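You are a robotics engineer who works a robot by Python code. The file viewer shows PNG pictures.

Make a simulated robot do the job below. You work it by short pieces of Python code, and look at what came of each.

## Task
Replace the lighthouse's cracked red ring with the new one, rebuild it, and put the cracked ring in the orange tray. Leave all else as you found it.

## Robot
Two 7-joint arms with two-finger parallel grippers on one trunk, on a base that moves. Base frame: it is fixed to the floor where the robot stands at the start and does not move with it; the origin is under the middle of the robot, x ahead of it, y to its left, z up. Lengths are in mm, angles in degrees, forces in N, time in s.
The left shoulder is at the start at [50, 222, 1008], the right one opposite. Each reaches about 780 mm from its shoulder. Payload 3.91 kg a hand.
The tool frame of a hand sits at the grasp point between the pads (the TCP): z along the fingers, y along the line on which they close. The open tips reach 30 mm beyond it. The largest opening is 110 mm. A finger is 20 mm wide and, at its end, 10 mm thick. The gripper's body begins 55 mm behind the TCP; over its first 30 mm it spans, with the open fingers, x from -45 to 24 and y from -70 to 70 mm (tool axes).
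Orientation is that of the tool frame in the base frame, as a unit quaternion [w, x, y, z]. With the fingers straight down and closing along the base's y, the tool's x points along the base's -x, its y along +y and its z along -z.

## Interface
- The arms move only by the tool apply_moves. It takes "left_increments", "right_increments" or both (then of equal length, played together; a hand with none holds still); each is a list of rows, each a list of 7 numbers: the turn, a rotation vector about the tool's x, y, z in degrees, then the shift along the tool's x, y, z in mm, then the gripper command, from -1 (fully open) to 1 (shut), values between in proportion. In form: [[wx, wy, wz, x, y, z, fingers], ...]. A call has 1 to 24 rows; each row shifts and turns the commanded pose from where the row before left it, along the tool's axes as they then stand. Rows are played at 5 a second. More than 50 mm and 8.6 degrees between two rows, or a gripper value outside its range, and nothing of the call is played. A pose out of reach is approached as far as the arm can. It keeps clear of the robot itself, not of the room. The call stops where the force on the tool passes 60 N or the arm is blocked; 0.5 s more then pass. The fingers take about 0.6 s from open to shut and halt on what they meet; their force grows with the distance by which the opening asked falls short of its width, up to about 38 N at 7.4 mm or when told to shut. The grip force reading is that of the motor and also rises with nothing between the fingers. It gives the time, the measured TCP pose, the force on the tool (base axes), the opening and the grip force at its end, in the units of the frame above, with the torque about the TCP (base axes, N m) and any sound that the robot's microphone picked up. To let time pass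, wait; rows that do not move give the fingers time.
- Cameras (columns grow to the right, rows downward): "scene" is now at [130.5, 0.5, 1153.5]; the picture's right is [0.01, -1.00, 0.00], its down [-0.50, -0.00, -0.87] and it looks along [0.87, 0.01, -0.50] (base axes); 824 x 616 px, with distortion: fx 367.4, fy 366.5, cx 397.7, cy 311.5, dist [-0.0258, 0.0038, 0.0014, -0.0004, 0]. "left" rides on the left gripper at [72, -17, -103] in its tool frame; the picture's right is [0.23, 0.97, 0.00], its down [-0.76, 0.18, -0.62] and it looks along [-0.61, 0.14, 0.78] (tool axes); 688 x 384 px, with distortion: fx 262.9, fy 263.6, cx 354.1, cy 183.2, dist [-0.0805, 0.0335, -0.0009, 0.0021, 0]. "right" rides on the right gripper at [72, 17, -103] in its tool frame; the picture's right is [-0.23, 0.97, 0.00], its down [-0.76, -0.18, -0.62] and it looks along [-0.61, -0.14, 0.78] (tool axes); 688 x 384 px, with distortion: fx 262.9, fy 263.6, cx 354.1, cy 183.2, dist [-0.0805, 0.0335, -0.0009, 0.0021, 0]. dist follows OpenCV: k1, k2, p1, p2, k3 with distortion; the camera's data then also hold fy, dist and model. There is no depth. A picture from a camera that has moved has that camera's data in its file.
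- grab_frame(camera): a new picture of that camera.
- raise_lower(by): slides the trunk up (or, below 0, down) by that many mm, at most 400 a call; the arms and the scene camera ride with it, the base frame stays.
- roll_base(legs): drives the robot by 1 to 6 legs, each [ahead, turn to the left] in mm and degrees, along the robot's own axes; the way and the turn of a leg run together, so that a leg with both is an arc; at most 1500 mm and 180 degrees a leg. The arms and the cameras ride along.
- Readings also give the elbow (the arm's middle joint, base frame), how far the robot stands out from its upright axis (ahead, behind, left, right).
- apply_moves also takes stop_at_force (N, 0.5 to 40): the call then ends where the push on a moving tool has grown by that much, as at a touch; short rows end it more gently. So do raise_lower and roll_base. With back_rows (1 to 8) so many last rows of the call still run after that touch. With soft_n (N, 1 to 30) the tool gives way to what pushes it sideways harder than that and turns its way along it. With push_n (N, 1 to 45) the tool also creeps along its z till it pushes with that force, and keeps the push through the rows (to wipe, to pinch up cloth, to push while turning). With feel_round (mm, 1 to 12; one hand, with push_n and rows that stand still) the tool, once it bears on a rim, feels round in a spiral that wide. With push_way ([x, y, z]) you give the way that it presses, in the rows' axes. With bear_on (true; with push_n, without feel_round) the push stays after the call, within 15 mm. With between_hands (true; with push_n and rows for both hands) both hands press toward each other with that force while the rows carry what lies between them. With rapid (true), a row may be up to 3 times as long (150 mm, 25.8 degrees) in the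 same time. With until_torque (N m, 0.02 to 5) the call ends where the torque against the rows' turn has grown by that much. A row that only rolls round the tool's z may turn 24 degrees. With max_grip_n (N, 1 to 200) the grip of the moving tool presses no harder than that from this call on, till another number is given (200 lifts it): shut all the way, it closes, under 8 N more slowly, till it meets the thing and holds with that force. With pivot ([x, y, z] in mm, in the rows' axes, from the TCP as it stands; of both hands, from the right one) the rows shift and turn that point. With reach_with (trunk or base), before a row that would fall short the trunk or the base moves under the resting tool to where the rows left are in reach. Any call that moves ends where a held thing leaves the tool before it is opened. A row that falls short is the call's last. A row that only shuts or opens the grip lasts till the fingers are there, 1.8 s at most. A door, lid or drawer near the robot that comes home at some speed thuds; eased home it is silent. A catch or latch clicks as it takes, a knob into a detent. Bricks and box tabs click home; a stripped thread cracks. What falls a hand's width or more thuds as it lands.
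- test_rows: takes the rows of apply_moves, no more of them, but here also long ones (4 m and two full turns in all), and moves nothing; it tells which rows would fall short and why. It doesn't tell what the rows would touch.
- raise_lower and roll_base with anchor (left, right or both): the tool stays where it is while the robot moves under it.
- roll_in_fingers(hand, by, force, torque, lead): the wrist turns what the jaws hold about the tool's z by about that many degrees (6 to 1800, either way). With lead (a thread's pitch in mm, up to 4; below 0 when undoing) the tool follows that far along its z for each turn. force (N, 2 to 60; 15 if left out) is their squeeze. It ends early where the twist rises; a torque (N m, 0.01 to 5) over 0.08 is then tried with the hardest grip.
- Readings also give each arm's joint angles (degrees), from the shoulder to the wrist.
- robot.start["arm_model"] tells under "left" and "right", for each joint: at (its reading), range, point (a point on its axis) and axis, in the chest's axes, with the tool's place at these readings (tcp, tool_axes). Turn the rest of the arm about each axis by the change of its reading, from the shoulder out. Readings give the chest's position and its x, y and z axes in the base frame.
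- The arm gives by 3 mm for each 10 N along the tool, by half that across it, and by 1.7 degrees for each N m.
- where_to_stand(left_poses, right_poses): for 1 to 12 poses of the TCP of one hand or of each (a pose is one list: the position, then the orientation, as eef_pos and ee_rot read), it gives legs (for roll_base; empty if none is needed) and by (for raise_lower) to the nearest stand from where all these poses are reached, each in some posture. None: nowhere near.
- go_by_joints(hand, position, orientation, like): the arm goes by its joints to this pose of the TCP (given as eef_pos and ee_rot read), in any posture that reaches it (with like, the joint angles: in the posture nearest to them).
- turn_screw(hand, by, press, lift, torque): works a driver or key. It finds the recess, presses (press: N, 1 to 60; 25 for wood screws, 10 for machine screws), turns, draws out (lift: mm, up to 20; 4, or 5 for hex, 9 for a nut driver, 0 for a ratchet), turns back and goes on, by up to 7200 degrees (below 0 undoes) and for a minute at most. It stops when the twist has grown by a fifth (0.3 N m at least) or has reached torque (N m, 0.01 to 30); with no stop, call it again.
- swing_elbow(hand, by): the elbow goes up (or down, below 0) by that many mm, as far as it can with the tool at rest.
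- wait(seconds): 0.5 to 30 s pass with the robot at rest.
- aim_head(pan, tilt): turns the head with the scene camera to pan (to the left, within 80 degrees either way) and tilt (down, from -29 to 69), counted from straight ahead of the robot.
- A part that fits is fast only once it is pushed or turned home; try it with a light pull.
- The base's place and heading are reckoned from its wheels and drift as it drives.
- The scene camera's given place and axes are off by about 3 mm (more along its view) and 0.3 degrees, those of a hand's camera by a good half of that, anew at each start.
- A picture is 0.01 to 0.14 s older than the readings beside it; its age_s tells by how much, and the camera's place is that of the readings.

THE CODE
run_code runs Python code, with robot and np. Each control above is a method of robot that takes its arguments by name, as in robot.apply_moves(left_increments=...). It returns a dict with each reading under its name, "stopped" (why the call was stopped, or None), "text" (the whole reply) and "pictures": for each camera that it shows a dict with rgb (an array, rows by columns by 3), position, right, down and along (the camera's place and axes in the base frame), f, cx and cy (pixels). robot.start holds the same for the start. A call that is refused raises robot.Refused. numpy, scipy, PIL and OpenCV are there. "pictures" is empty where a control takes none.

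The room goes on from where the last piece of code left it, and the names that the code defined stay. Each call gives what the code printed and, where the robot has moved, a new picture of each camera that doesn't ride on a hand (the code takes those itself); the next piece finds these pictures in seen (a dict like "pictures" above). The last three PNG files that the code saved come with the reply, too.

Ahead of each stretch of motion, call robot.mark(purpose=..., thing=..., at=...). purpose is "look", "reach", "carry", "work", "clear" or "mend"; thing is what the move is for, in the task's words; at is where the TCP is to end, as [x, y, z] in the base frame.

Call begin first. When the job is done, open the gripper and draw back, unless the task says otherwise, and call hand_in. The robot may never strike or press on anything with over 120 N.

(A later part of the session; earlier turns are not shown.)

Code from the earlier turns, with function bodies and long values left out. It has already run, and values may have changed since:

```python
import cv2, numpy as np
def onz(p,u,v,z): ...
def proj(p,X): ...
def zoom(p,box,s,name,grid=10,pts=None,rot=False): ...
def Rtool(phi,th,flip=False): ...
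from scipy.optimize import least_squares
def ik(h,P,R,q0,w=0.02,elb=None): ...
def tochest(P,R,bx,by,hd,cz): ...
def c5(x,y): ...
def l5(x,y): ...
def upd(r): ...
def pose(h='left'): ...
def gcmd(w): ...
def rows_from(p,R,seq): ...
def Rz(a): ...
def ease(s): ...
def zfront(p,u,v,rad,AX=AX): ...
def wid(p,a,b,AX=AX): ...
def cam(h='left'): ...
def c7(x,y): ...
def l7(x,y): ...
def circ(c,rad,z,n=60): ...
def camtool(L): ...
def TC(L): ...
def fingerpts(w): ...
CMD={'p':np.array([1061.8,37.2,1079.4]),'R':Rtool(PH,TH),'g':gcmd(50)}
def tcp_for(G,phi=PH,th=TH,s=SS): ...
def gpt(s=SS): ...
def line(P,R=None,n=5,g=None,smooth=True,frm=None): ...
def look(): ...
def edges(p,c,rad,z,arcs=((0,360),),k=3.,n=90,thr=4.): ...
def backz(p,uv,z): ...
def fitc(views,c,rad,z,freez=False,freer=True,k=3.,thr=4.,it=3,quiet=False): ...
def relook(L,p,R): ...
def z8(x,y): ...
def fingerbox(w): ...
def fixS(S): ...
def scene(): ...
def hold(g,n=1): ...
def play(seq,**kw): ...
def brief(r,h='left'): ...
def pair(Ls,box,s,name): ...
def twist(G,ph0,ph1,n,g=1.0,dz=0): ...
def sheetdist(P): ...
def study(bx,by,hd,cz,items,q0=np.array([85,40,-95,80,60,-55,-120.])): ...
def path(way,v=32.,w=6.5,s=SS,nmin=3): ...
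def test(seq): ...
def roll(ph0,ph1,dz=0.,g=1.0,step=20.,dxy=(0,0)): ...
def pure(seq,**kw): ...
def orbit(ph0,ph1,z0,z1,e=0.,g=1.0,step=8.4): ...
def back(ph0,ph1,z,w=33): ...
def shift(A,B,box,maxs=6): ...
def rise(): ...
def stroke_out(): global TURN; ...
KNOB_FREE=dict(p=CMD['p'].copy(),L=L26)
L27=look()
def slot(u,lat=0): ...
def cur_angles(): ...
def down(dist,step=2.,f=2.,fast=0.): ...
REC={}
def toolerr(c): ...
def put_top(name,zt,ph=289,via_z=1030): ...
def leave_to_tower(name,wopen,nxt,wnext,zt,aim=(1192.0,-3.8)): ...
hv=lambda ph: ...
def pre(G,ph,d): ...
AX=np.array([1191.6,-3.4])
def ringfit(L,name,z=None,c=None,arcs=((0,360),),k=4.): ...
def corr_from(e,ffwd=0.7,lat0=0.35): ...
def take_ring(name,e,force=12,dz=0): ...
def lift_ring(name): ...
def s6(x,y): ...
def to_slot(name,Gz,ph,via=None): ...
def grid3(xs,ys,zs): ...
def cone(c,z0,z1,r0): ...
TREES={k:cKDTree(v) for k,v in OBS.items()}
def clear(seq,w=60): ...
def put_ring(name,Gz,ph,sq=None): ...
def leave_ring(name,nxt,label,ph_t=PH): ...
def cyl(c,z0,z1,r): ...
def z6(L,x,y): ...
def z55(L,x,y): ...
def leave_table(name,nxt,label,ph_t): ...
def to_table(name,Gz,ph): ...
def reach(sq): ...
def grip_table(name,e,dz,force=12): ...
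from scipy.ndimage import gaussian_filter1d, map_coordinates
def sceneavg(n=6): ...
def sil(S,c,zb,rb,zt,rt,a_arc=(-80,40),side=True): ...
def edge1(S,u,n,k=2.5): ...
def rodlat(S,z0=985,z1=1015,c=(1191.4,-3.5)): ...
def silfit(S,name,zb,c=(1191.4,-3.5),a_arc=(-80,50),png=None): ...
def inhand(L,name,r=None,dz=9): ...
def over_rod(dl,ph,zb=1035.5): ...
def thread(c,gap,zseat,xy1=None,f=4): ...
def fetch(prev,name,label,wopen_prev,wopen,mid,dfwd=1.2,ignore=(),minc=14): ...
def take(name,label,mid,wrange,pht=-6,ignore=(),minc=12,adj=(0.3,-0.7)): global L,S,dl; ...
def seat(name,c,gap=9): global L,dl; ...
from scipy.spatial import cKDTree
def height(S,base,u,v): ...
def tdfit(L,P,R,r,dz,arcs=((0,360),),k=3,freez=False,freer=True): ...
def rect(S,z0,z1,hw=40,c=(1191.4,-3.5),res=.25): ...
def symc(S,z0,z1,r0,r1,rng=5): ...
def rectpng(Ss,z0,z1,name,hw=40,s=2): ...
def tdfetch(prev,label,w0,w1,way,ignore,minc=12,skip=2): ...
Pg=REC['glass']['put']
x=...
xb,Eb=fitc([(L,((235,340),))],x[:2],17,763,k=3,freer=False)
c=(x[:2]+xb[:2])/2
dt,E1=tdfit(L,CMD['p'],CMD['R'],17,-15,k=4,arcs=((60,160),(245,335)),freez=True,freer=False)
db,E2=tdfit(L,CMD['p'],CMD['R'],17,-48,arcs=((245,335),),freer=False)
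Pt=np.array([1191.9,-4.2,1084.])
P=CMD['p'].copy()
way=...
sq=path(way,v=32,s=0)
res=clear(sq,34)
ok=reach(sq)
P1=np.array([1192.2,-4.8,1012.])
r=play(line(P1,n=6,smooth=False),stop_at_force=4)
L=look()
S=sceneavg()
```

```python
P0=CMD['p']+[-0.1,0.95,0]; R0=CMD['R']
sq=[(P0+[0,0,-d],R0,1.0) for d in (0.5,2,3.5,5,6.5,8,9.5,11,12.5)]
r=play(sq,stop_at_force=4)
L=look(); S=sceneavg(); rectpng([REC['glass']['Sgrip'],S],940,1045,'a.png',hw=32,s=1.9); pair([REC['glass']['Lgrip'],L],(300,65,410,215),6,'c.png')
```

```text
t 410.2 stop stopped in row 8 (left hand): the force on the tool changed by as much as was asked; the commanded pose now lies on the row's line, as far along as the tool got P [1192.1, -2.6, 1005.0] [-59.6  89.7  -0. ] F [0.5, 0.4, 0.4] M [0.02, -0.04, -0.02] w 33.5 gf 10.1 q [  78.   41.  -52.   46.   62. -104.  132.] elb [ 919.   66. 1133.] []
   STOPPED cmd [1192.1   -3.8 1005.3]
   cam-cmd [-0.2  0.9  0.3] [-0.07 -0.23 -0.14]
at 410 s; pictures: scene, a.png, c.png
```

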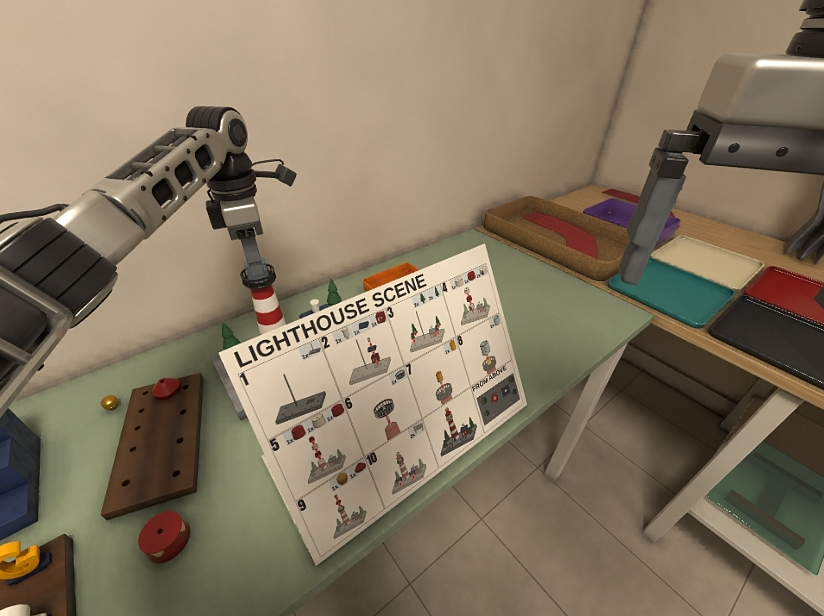

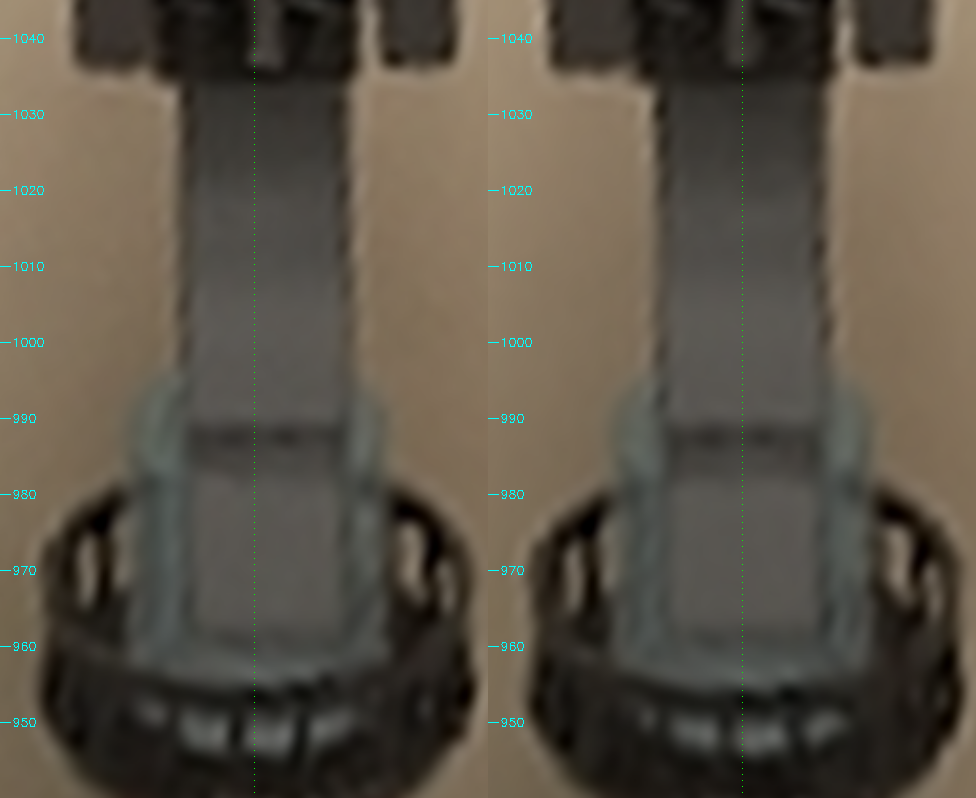

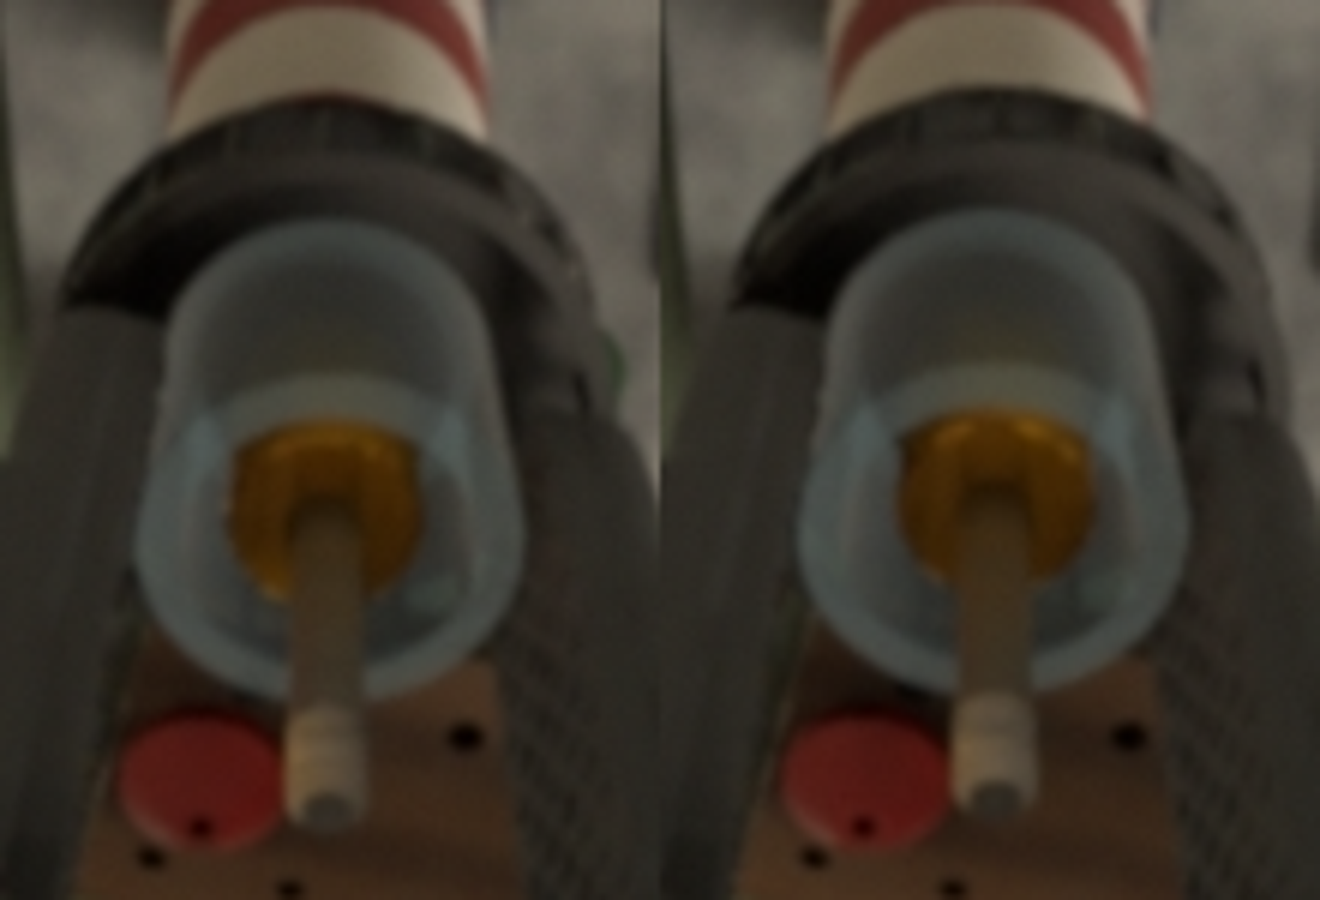

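```python
P=CMD['p'].copy(); Pr=REC['roof']['put']
TREES['gl']=cKDTree(cyl((1191.3,-3.5),958,991,17))
L=tdfetch('glass, seated','roof',45,58,[(P+[0,0,32],294,45),(P+[-22,48,48],294,48),((1122,135,980),291,58),((1096,178,890),289,58),(Pr+[0,0,36],289,58)],ignore=('gal','gl','roof','rod','tower'))
if L is not None:
    x,E=fitc([(L,((0,360),))],Pr[:2],22.7,786,k=4,freez=True,freer=False)
    xh,Eh=fitc([(L,((0,360),))],x[:2],3.5,804,k=4)
    zoom(L,(270,40,440,190),5,'b.png',pts=np.r_[E[0],Eh[0]])
    pair([REC['roof']['Lgrip'],REC['roof']['Lup'],REC['roof']['Lput']],(300,70,410,200),4.2,'c.png')
```

```text
clear {'sheet': 162, 'smalltree': 112, 'bigtree': 65, 'letters': 197, 'rod': 29, 'house': 143, 'roof': 13, 'knob': 85, 'cracked': 202, 'stand': 152, 'tower': 32, 'gal': 11, 'gl': 13}
   every row is in reach
15 rows
t 411.0 stop None P [1192.2, -2.6, 1005.0] [-59.6  89.7  -0. ] F [-0.2, -0.4, -0.9] M [0.0, 0.01, 0.01] w 44.7 gf 0.2 q [  78.   41.  -52.   46.   62. -104.  132.] elb [ 919.   66. 1133.] []
   cmd [1192.1   -3.8 1005.3] read-cmd [ 0.1  1.2 -0.3]
t 414.4 stop None P [1093.6, 183.1, 843.1] [-35.5  89.9  -0.1] F [-0.1, -1.1, -0.5] M [-0.03, 0.01, -0.02] w 57.4 gf 0.1 q [ 43.  70. -49.  63.  79. -79. 116.] elb [ 812.  199. 1090.] []
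   cmd [1092.4  181.5  844. ] read-cmd [ 1.2  1.6 -0.9]
   cam-cmd [-0.4  2.5 -0.8] [ 0.04 -0.1  -0.  ]
fit x,y,r,z [1093.32  179.71   22.7   790.3 ] n 89 med 0.07
fit x,y,r,z [1092.66  180.56    3.37  804.  ] n 90 med 0.04
at 414 s; pictures: scene, b.png, c.png
```

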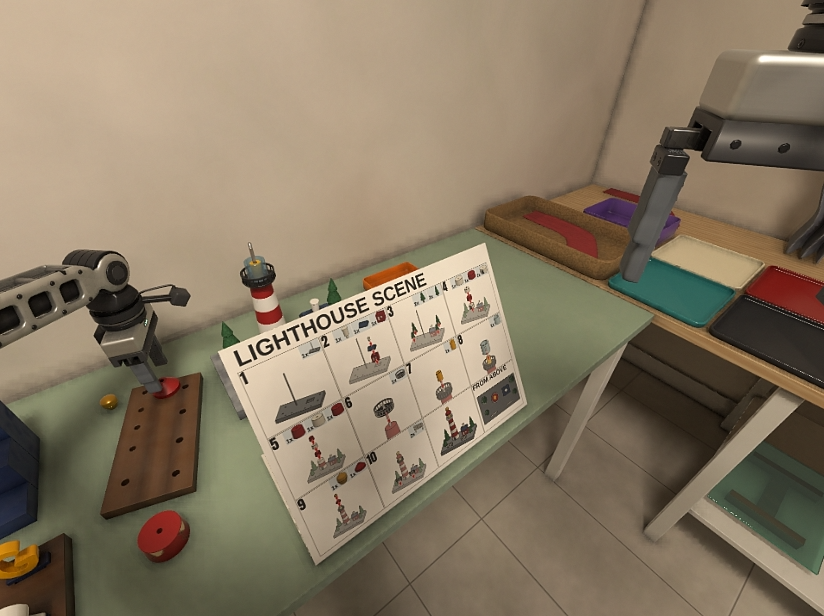

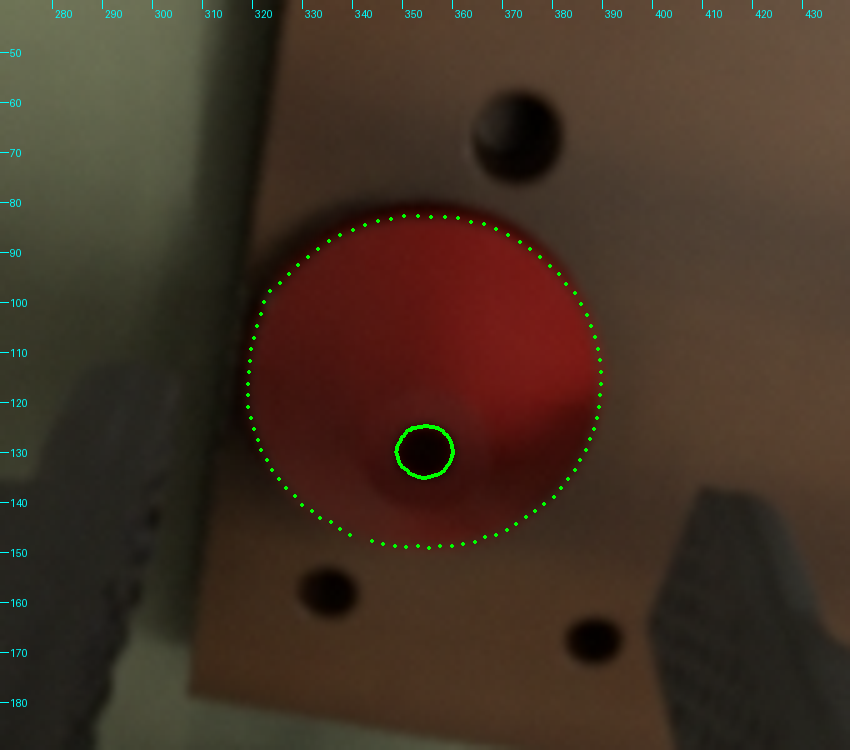

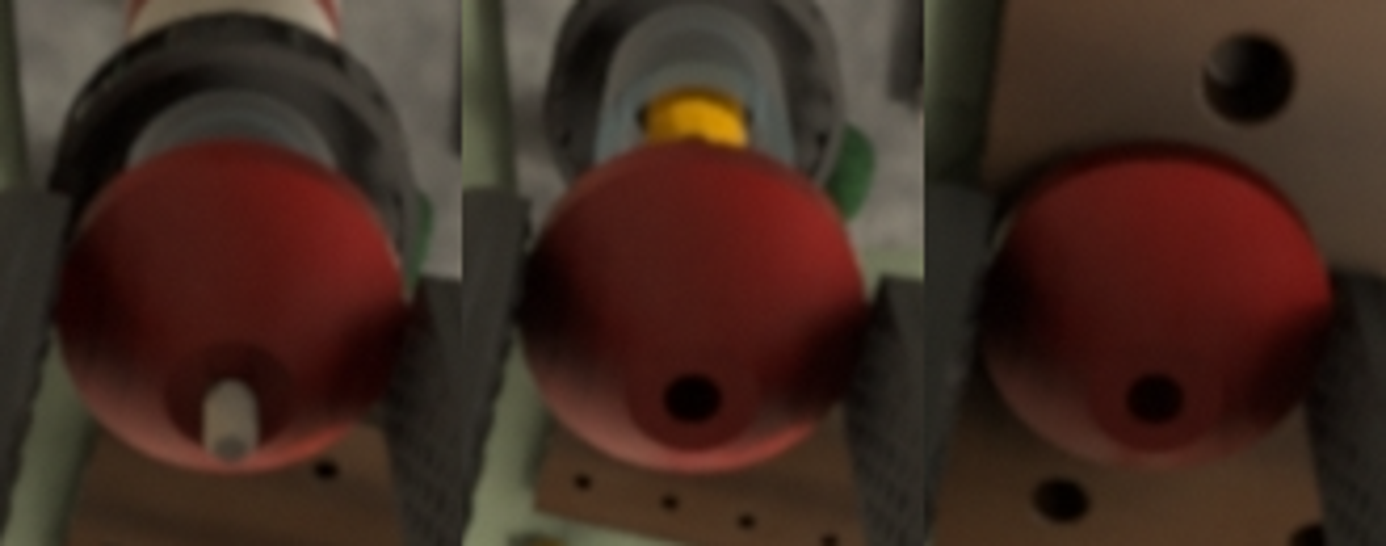

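```python
P=np.r_[np.array([1092.9,180.2])-0.35*CMD['R'][:2,1],811.3]
r=play(line(P,n=4),stop_at_force=6)
if not r['stopped']:
    r=play(hold(1.0,1),max_grip_n=12)
    L=look(); dt,E1=tdfit(L,CMD['p'],CMD['R'],22.9,-22,k=4,freez=True,freer=False); dh,E2=tdfit(L,CMD['p'],CMD['R'],3.5,-6,k=4)
    Lr=REC['roof']['Lup']; tdfit(Lr,REC['roof']['up'],Rtool(294,90),22.9,-22,k=4,freez=True,freer=False); tdfit(Lr,REC['roof']['up'],Rtool(294,90),3.5,-6,k=4)
    zoom(L,(300,80,410,195),7,'b.png',pts=np.r_[E1,E2]); Lgr=L
    TREES.pop('roof',None)
    Pt=np.array([1192.0,-4.2,1068.]); P=CMD['p'].copy()
    way=[(P+[0,0,45],289,90,None),((1108,140,965),290,90,None),((1140,68,1056),292,90,None),((1168,22,1074),294,90,None),(Pt,294,90,None)]
    sq=path(way,v=32,s=0); res=clear(sq,46); ok=reach(sq); print(len(sq))
    if ok and min(res.values())>=10 and 44<r['left_grip_width']<47:
        robot.mark(purpose='carry',thing='roof onto the rod',at=[float(a) for a in Pt])
        r=play(sq); CMD['ph']=294
        L=look(); S=sceneavg(); rectpng([REC['roof']['Sup'],S],960,1085,'a.png',hw=32,s=1.9); pair([REC['roof']['Lup'],L],(300,55,410,195),6.3,'c.png')
```

```text
t 416.1 stop None P [1093.5, 181.8, 810.1] [54.5 89.9 -0.1] F [0.2, 0.4, 0.1] M [0.02, 0.05, 0.02] w 57.4 gf 0.0 q [ 40.  66. -50.  59.  78. -75. 115.] elb [ 813.  190. 1080.] []
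   cmd [1093.2  180.3  811.3] read-cmd [ 0.3  1.5 -1.2]
t 417.3 stop None P [1093.4, 181.7, 810.1] [54.5 89.9 -0.1] F [-0.2, -0.7, -0.2] M [-0.03, -0.01, 0.02] w 45.2 gf 10.7 q [ 40.  66. -50.  59.  78. -75. 115.] elb [ 813.  190. 1080.] []
   cmd [1093.2  180.3  811.3] read-cmd [ 0.2  1.4 -1.2]
   cam-cmd [ 0.8  0.8 -2. ] [ 0.03 -0.16  0.07]
fit x,y,r,z [1093.25  180.07   22.9   789.63] n 84 med 0.09
    tool x,y,z [ 0.24  0.06 21.67]
fit x,y,r,z [1093.09  180.16    3.4   805.3 ] n 90 med 0.03
    tool x,y,z [0.1  0.18 6.  ]
fit x,y,r,z [1194.52   -7.51   22.9  1056.13] n 75 med 0.28
    tool x,y,z [ 4.39 -0.48 14.67]
fit x,y,r,z [1191.64   -3.11    3.43 1064.8 ] n 90 med 0.03
    tool x,y,z [-0.81  0.36  6.  ]
   clear {'sheet': 173, 'smalltree': 91, 'bigtree': 43, 'letters': 194, 'rod': 26, 'house': 181, 'knob': 81, 'cracked': 192, 'stand': 150, 'tower': 87, 'gal': 68, 'gl': 48}
   every row is in reach
15
t 420.7 stop None P [1190.3, -1.9, 1067.2] [-14.5  89.6  -0.3] F [0.1, 0.5, 0.0] M [0.01, 0.0, 0.02] w 45.2 gf 10.1 q [  87.   40.  -55.   43.   63. -110.  131.] elb [ 922.   62. 1169.] []
   cmd [1192.    -4.2 1068. ] read-cmd [-1.7  2.3 -0.8]
   cam-cmd [-1.8  1.1  0.5] [ 0.12 -0.43  0.08]
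at 421 s; pictures: scene, b.png, a.png, c.png
```

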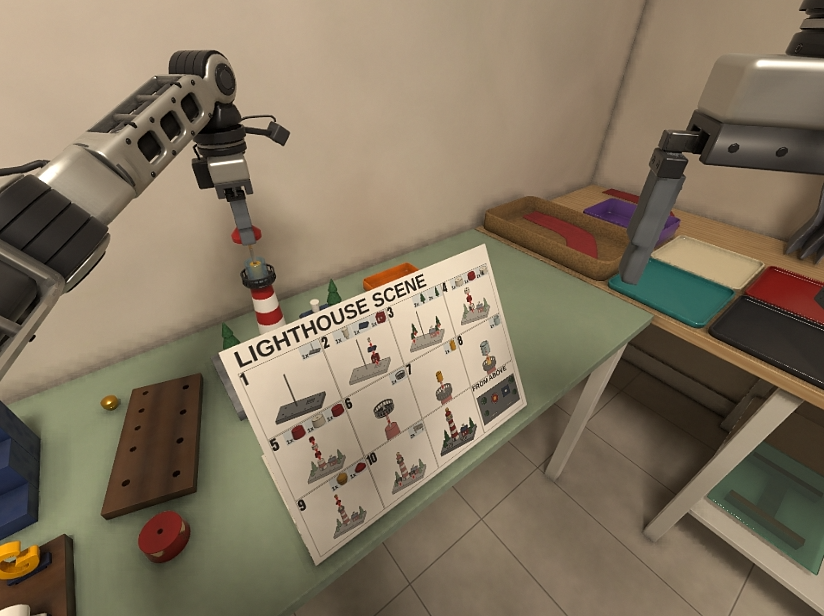

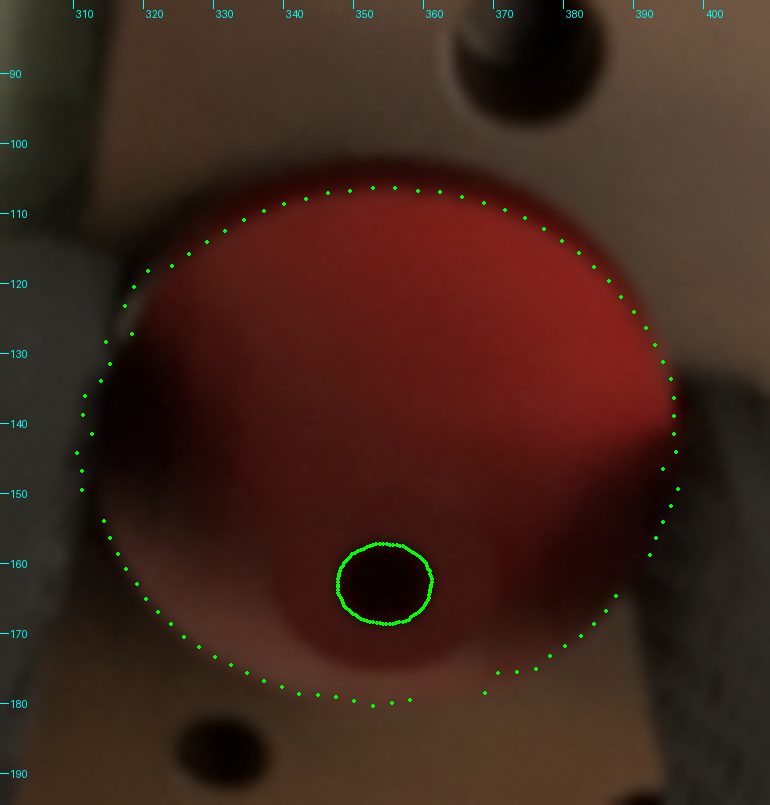

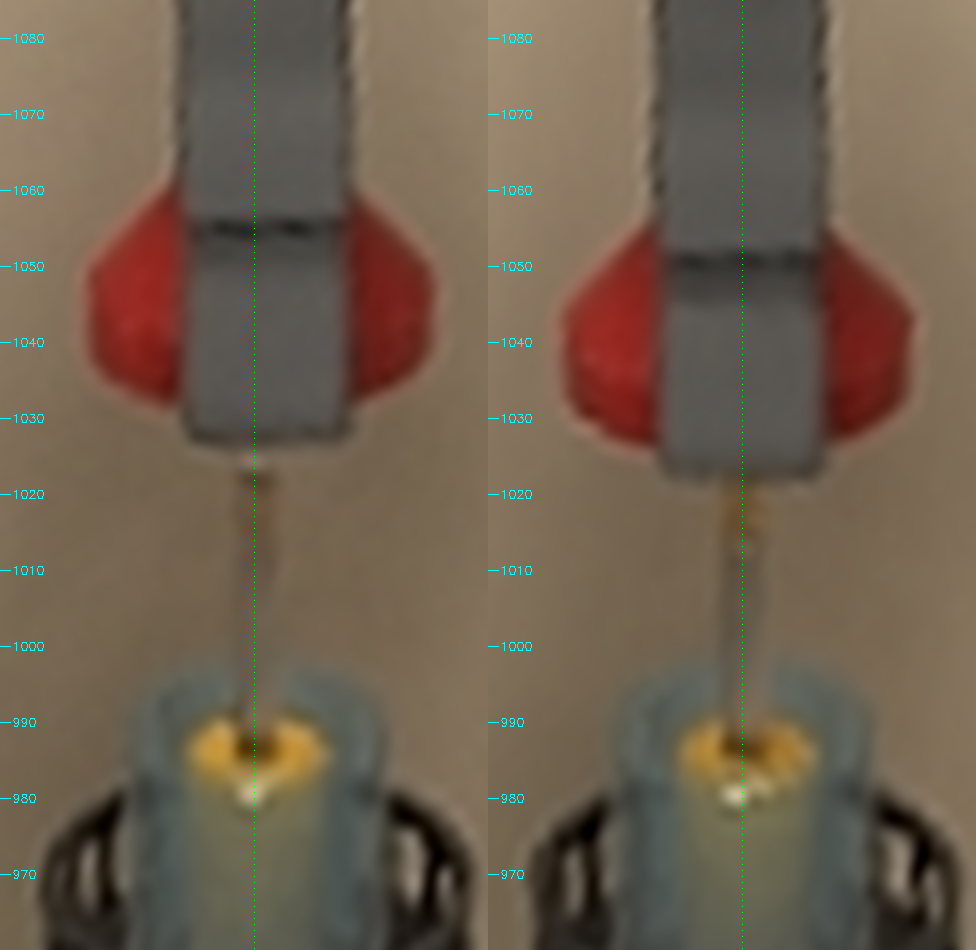

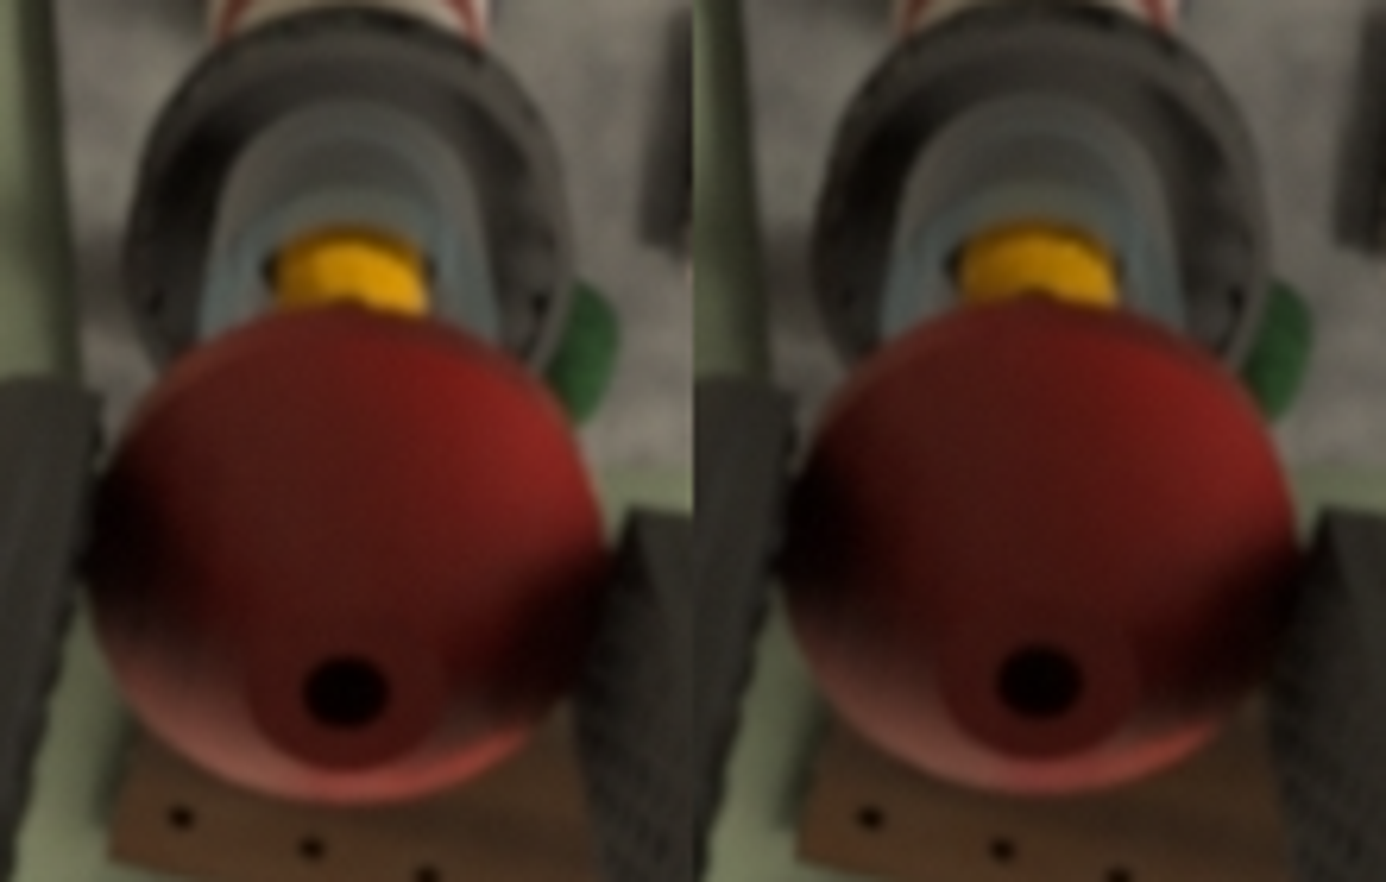

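```python
P0=CMD['p']+[0.3,-0.2,0]; R0=CMD['R']
sq=[(P0+[0,0,-d],R0,1.0) for d in (4,8,11,13,15,17,19,21,23,25,28,32,36,39,41,43,45,47,49,51,53)]
r=play(sq,stop_at_force=4.5)
L=look(); S=sceneavg(); rectpng([REC['roof']['Sgrip'],S],940,1045,'a.png',hw=32,s=1.9); pair([REC['roof']['Lgrip'],L],(300,65,410,195),6,'c.png')
```

```text
t 425.3 stop stopped in row 20 (left hand): the force on the tool changed by as much as was asked; the commanded pose now lies on the row's line, as far along as the tool got P [1191.2, -3.3, 1022.1] [-14.5  89.6  -0.3] F [-0.3, 0.7, 0.1] M [0.01, -0.03, -0.02] w 45.2 gf 10.6 q [  80.   41.  -54.   46.   63. -105.  132.] elb [ 919.   65. 1145.] []
   STOPPED cmd [1192.3   -4.4 1022.5]
   cam-cmd [-1.5  0.6  0.4] [ 0.16 -0.4   0.09]
at 425 s; pictures: scene, a.png, c.png
```

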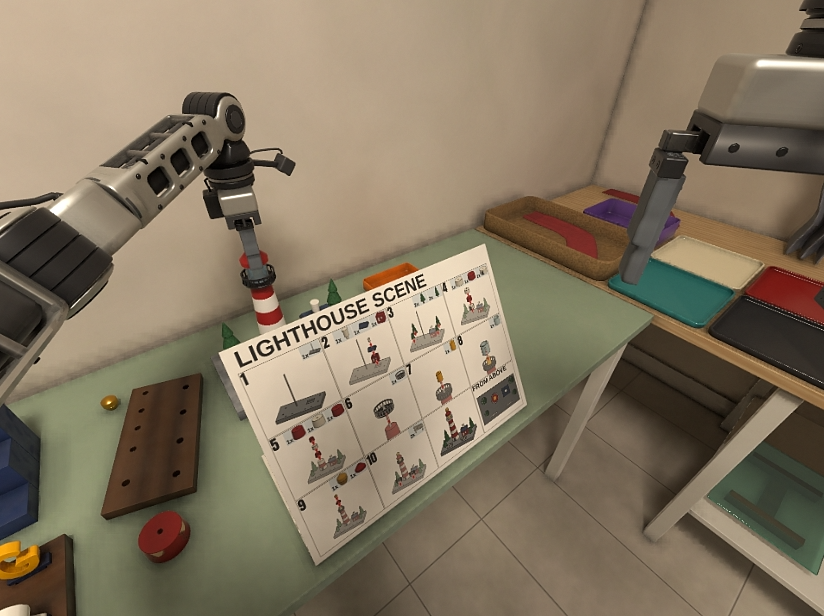

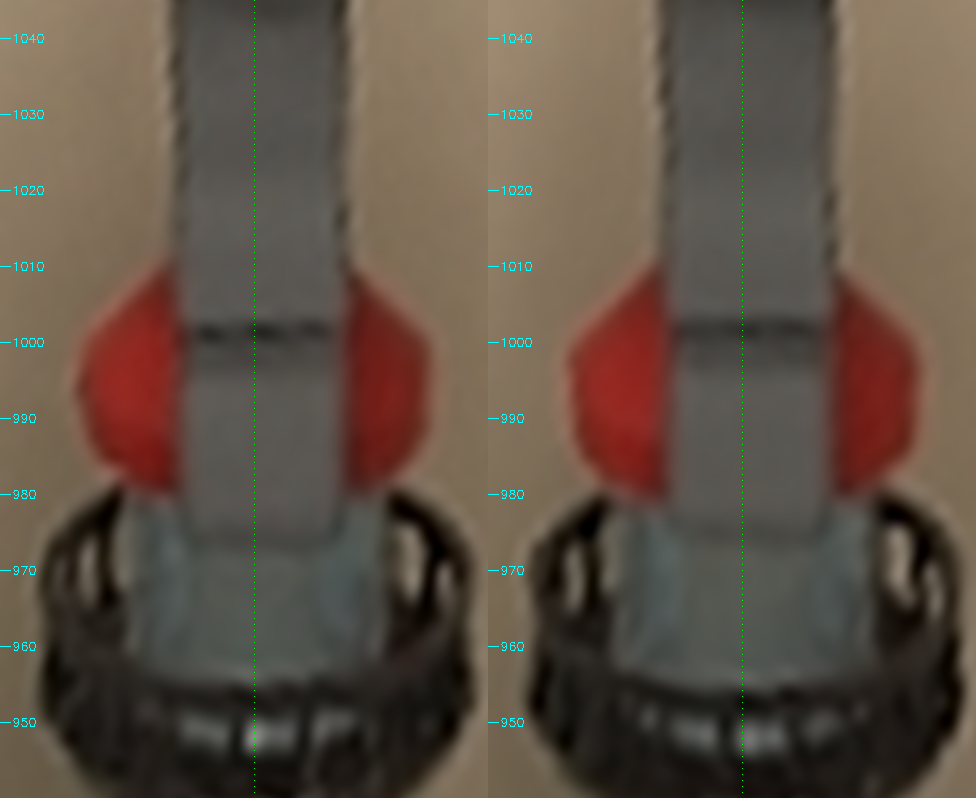

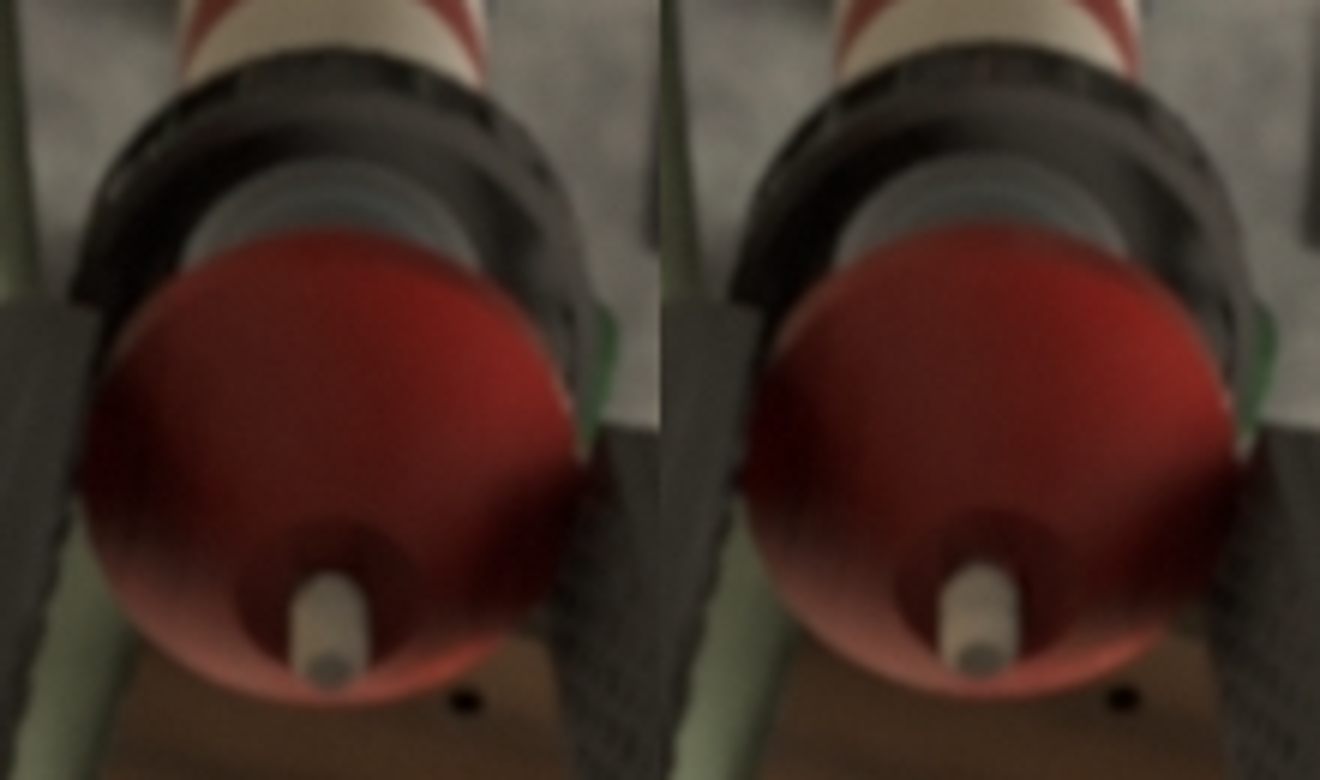

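```python
P=CMD['p'].copy(); Pk=REC['knob']['put']
TREES['rf']=cKDTree(np.r_[cyl((1191.3,-3.5),990,998,22.7),cyl((1191.3,-3.5),998,1015,9)])
L=tdfetch('roof, seated','gold knob',57,38,[(P+[0,0,28],294,57),(P+[-22,48,40],294,54),((1112,175,985),292,42),((1072,270,880),289,38),(Pk+[0,0,34],289,38)],ignore=('gal','gl','rf','knob','rod','tower'))
if L is not None:
    zoom(L,(300,70,410,180),7,'b.png',pts=proj(L,circ(Pk,12,775,24)))
    pair([L27,REC['knob']['Lput']],(300,70,410,200),6,'c.png'); print(KNOB_FREE, AX)
```

```text
clear {'sheet': 167, 'smalltree': 162, 'bigtree': 123, 'letters': 186, 'rod': 19, 'house': 158, 'knob': 17, 'cracked': 227, 'stand': 58, 'tower': 46, 'gal': 28, 'gl': 8, 'rf': 1}
   every row is in reach
18 rows
t 426.2 stop None P [1191.2, -3.3, 1022.1] [-14.5  89.6  -0.3] F [-0.2, -0.1, -0.1] M [-0.02, -0.02, 0.01] w 57.5 gf 0.0 q [  80.   41.  -54.   46.   63. -105.  132.] elb [ 919.   65. 1145.] []
   cmd [1192.3   -4.4 1022.5] read-cmd [-1.1  1.1 -0.4]
t 430.3 stop None P [1067.4, 278.6, 830.1] [-8.8 89.7 -0.2] F [-0.6, -0.4, 0.2] M [-0.01, 0.0, 0.02] w 39.4 gf 0.0 q [ 39.  73. -50.  48.  87. -74.  99.] elb [ 798.  209. 1104.] []
   cmd [1067.3  278.6  831.4] read-cmd [ 0.1 -0.  -1.3]
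   cam-cmd [-2.4  0.5 -1.7] [ 0.01 -0.28  0.35]
{'p': array([1191.3       ,   -4.        , 1055.37111111]), 'L': {'position': array([1254.23250353,  -42.89087297, 1158.37111111]), 'right': array([-0.52823886, -0.84907623,  0.00215796]), 'down': array([-0.6635453 ,  0.41431952,  0.62289462]), 'along': array([-0.52975657,  0.32754569, -0.78234305]), 'f': 262.9, 'cx': 354.1, 'cy': 183.2, 'fy': 263.6, 'dist': array([-0.0805,  0.0335, -0.0009,  0.0021,  0.    ]), 'model': 'radial', 'age_s': 0.034, 'rgb': array([[[134, 121,  99],
        [134, 120,  98],
        [134, 120,  97],
        ...,
        [ 51,  46,  35],
        [ 48,  43,  33],
        [ 49,  44,  33]],

       [[135, 121,  99],
        [134, 120,  98],
        [134, 120,  98],
        ...,
        [ 50,  43,  33],
        [ 48,  43,  32],
        [ 48,  43,  32]],

       [[135, 119,  98],
        [134, 119,  98],
        [135, 120,  98],
        ...,
        [ 48,  41,  31],
        [ 48,  42,  31],
        [ 47,  42,  31]],

       ...,

       [[118, 103,  83],
        [116, 101,  81],
        [116, 101,  81],
        ...,
        [ 32,  28,  24],
        [ 32,  29,  23],
        [ 32,  29,  24]],

       [[117, 103,  83],
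        [117, 102,  82],
        [116, 102,  81],
        ...,
        [ 31,  28,  22],
        [ 31,  28,  22],
        [ 32,  29,  23]],

       [[117, 102,  83],
        [117, 102,  82],
        [117, 102,  81],
        ...,
        [ 30,  27,  21],
        [ 30,  27,  21],
        [ 31,  29,  23]]], shape=(384, 688, 3), dtype=uint8), 'raw': (array([1254.3,  -43.2, 1161. ]), array([[-0.5295, -0.6635, -0.5286],
       [-0.8483,  0.4155,  0.3281],
       [ 0.0019,  0.6221, -0.7829]]))}} [1191.6   -3.4]
at 430 s; pictures: scene, b.png, c.png
```

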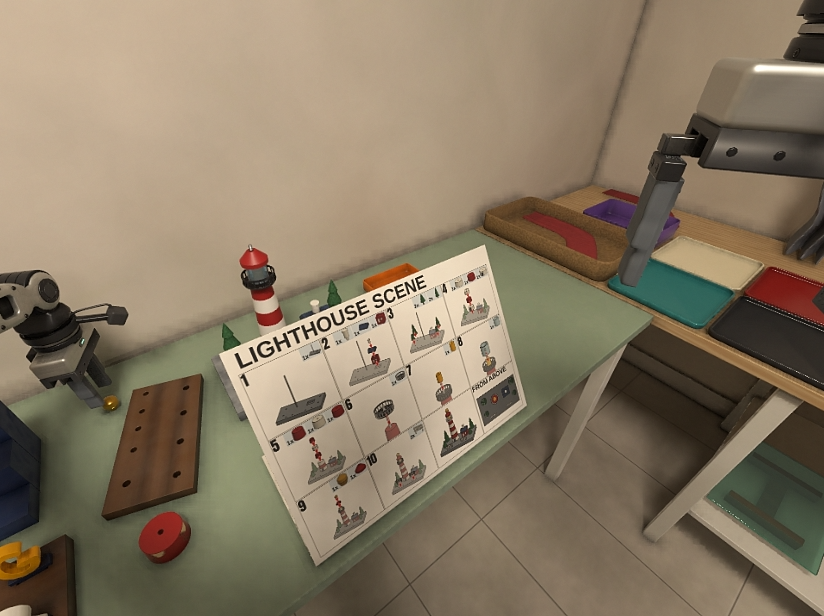

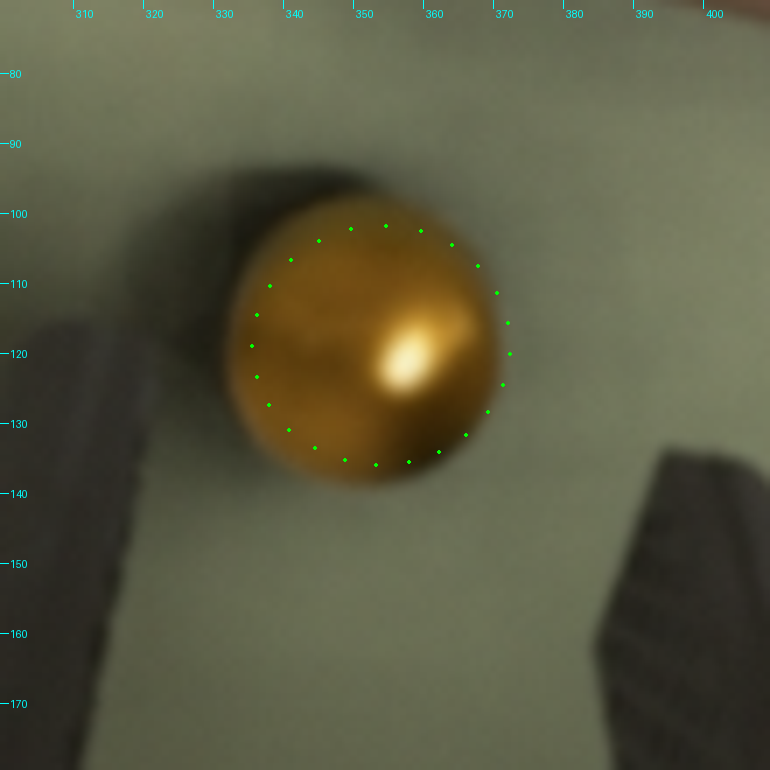

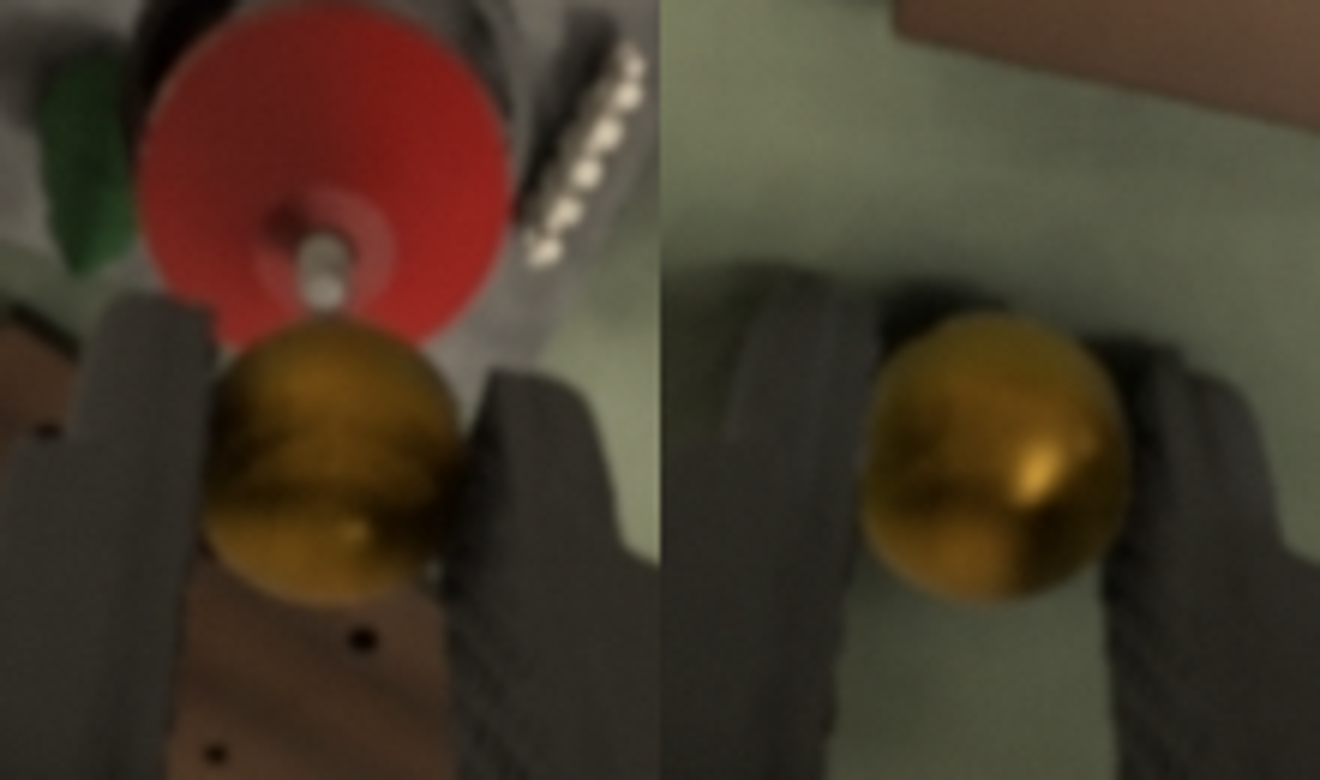

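```python
def blob(L,c,r=21,k=5,arcs=((0,360),)):
    c=np.array(c,float); rx,ry=r,r*1.07
    for it in range(3):
        a=np.concatenate([np.radians(np.arange(a0,a1,5)) for a0,a1 in arcs]); n=np.c_[np.cos(a),np.sin(a)]; u=c+n*[rx,ry]
        img=L['rgb'].astype(float); f=(img[...,0]-img[...,2])/(img.sum(2)+20)*300
        ss=np.arange(-k,k+.01,.2); e=[]
        for ui,ni in zip(u,n):
            q=ui+ss[:,None]*ni; pr=map_coordinates(f,[q[:,1],q[:,0]],order=1); g=-gaussian_filter1d(pr,4,order=1,mode='nearest'); e.append(ui+ss[np.argmax(g)]*ni)
        e=np.array(e)
        s=least_squares(lambda y:(np.hypot((e[:,0]-y[0])/y[2],(e[:,1]-y[1])/y[3])-1)*r,[*c,rx,ry],loss='cauchy',f_scale=.4); c=s.x[:2];rx,ry=s.x[2:]; k=3
    print('   blob',s.x.round(2)); return s.x,e
b0,e0=blob(REC['knob']['Lput'],(355,146),22.5); b1,e1=blob(L27,(355,146),22.5); b2,e2=blob(L,(351.4,118.3),19.5)
Lq=REC['knob']['Lput']; Rq=Rtool(289,90)
for dz in (21,22,23,24,25):
    X=onz(Lq,*b0[:2],797.4-dz); X2=onz(L,*b2[:2],797.4-dz+1.5)
    print(dz,(Rq.T@(X-REC['knob']['put'])).round(2),'now',X2.round(2),(Rq.T@(X2-CMD['p'])).round(2))
zoom(L,(320,85,390,155),10,'b.png',pts=e2); zoom(Lq,(320,110,390,180),10,'c.png',pts=e0)
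```

```text
blob [354.55 146.16  22.63  23.31]
   blob [355.08 146.56  22.25  22.51]
   blob [351.31 118.    18.83  20.43]
21 [ 0.92  0.08 21.03] now [1069.99  277.48  777.9 ] [ 1.95 -2.18 53.53]
22 [ 0.34  0.22 22.03] now [1069.75  277.87  776.9 ] [ 1.5  -2.09 54.53]
23 [-0.23  0.36 23.03] now [1069.52  278.26  775.9 ] [ 1.06 -1.99 55.53]
24 [-0.8   0.5  24.03] now [1069.28  278.66  774.9 ] [ 0.61 -1.9  56.53]
25 [-1.38  0.63 25.03] now [1069.05  279.05  773.9 ] [ 0.16 -1.8  57.53]
at 430 s; pictures: b.png, c.png
```

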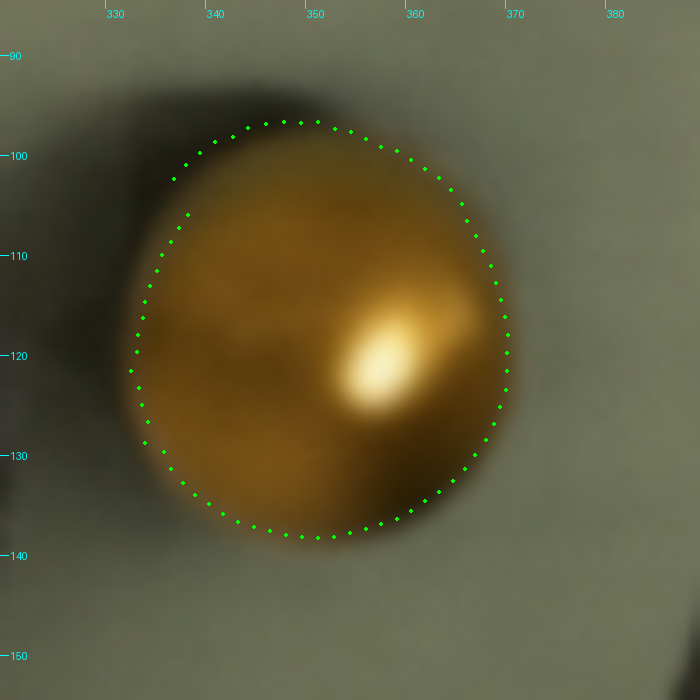

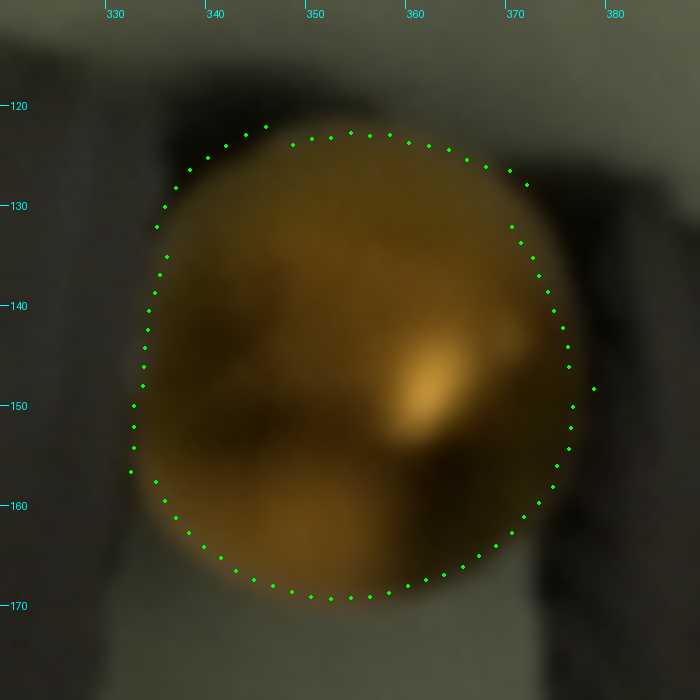

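```python
P=np.r_[np.array([1069.6,278.1])-0.35*CMD['R'][:2,1],799.2]
r=play(line(P,n=3))
L=look(); b2,e2=blob(L,(354.5,146),22.3); S=sceneavg()
pair([REC['knob']['Lopen'],L],(305,100,410,190),6.5,'b.png'); blob(REC['knob']['Lopen'],(354.5,146),22.3)
u0,v0=proj(S,[1069,278,785])[0].astype(int); zoom(S,(u0-25,v0-25,u0+25,v0+25),14,'a.png')
```

```text
t 431.3 stop None P [1070.3, 277.8, 796.0] [-62.2  89.7  -0. ] F [0.2, 0.8, -0.2] M [-0.02, 0.01, 0.0] w 39.4 gf 0.1 q [ 39.  67. -50.  41.  85. -71.  95.] elb [ 811.  195. 1080.] []
   cmd [1069.9  278.2  799.2] read-cmd [ 0.4 -0.4 -3.2]
   cam-cmd [-0.2 -1.  -0.5] [-0.04 -0.27 -0.18]
   blob [355.15 149.32  22.44  23.39]
   blob [354.83 146.17  22.39  23.46]
at 431 s; pictures: scene, b.png, a.png
```

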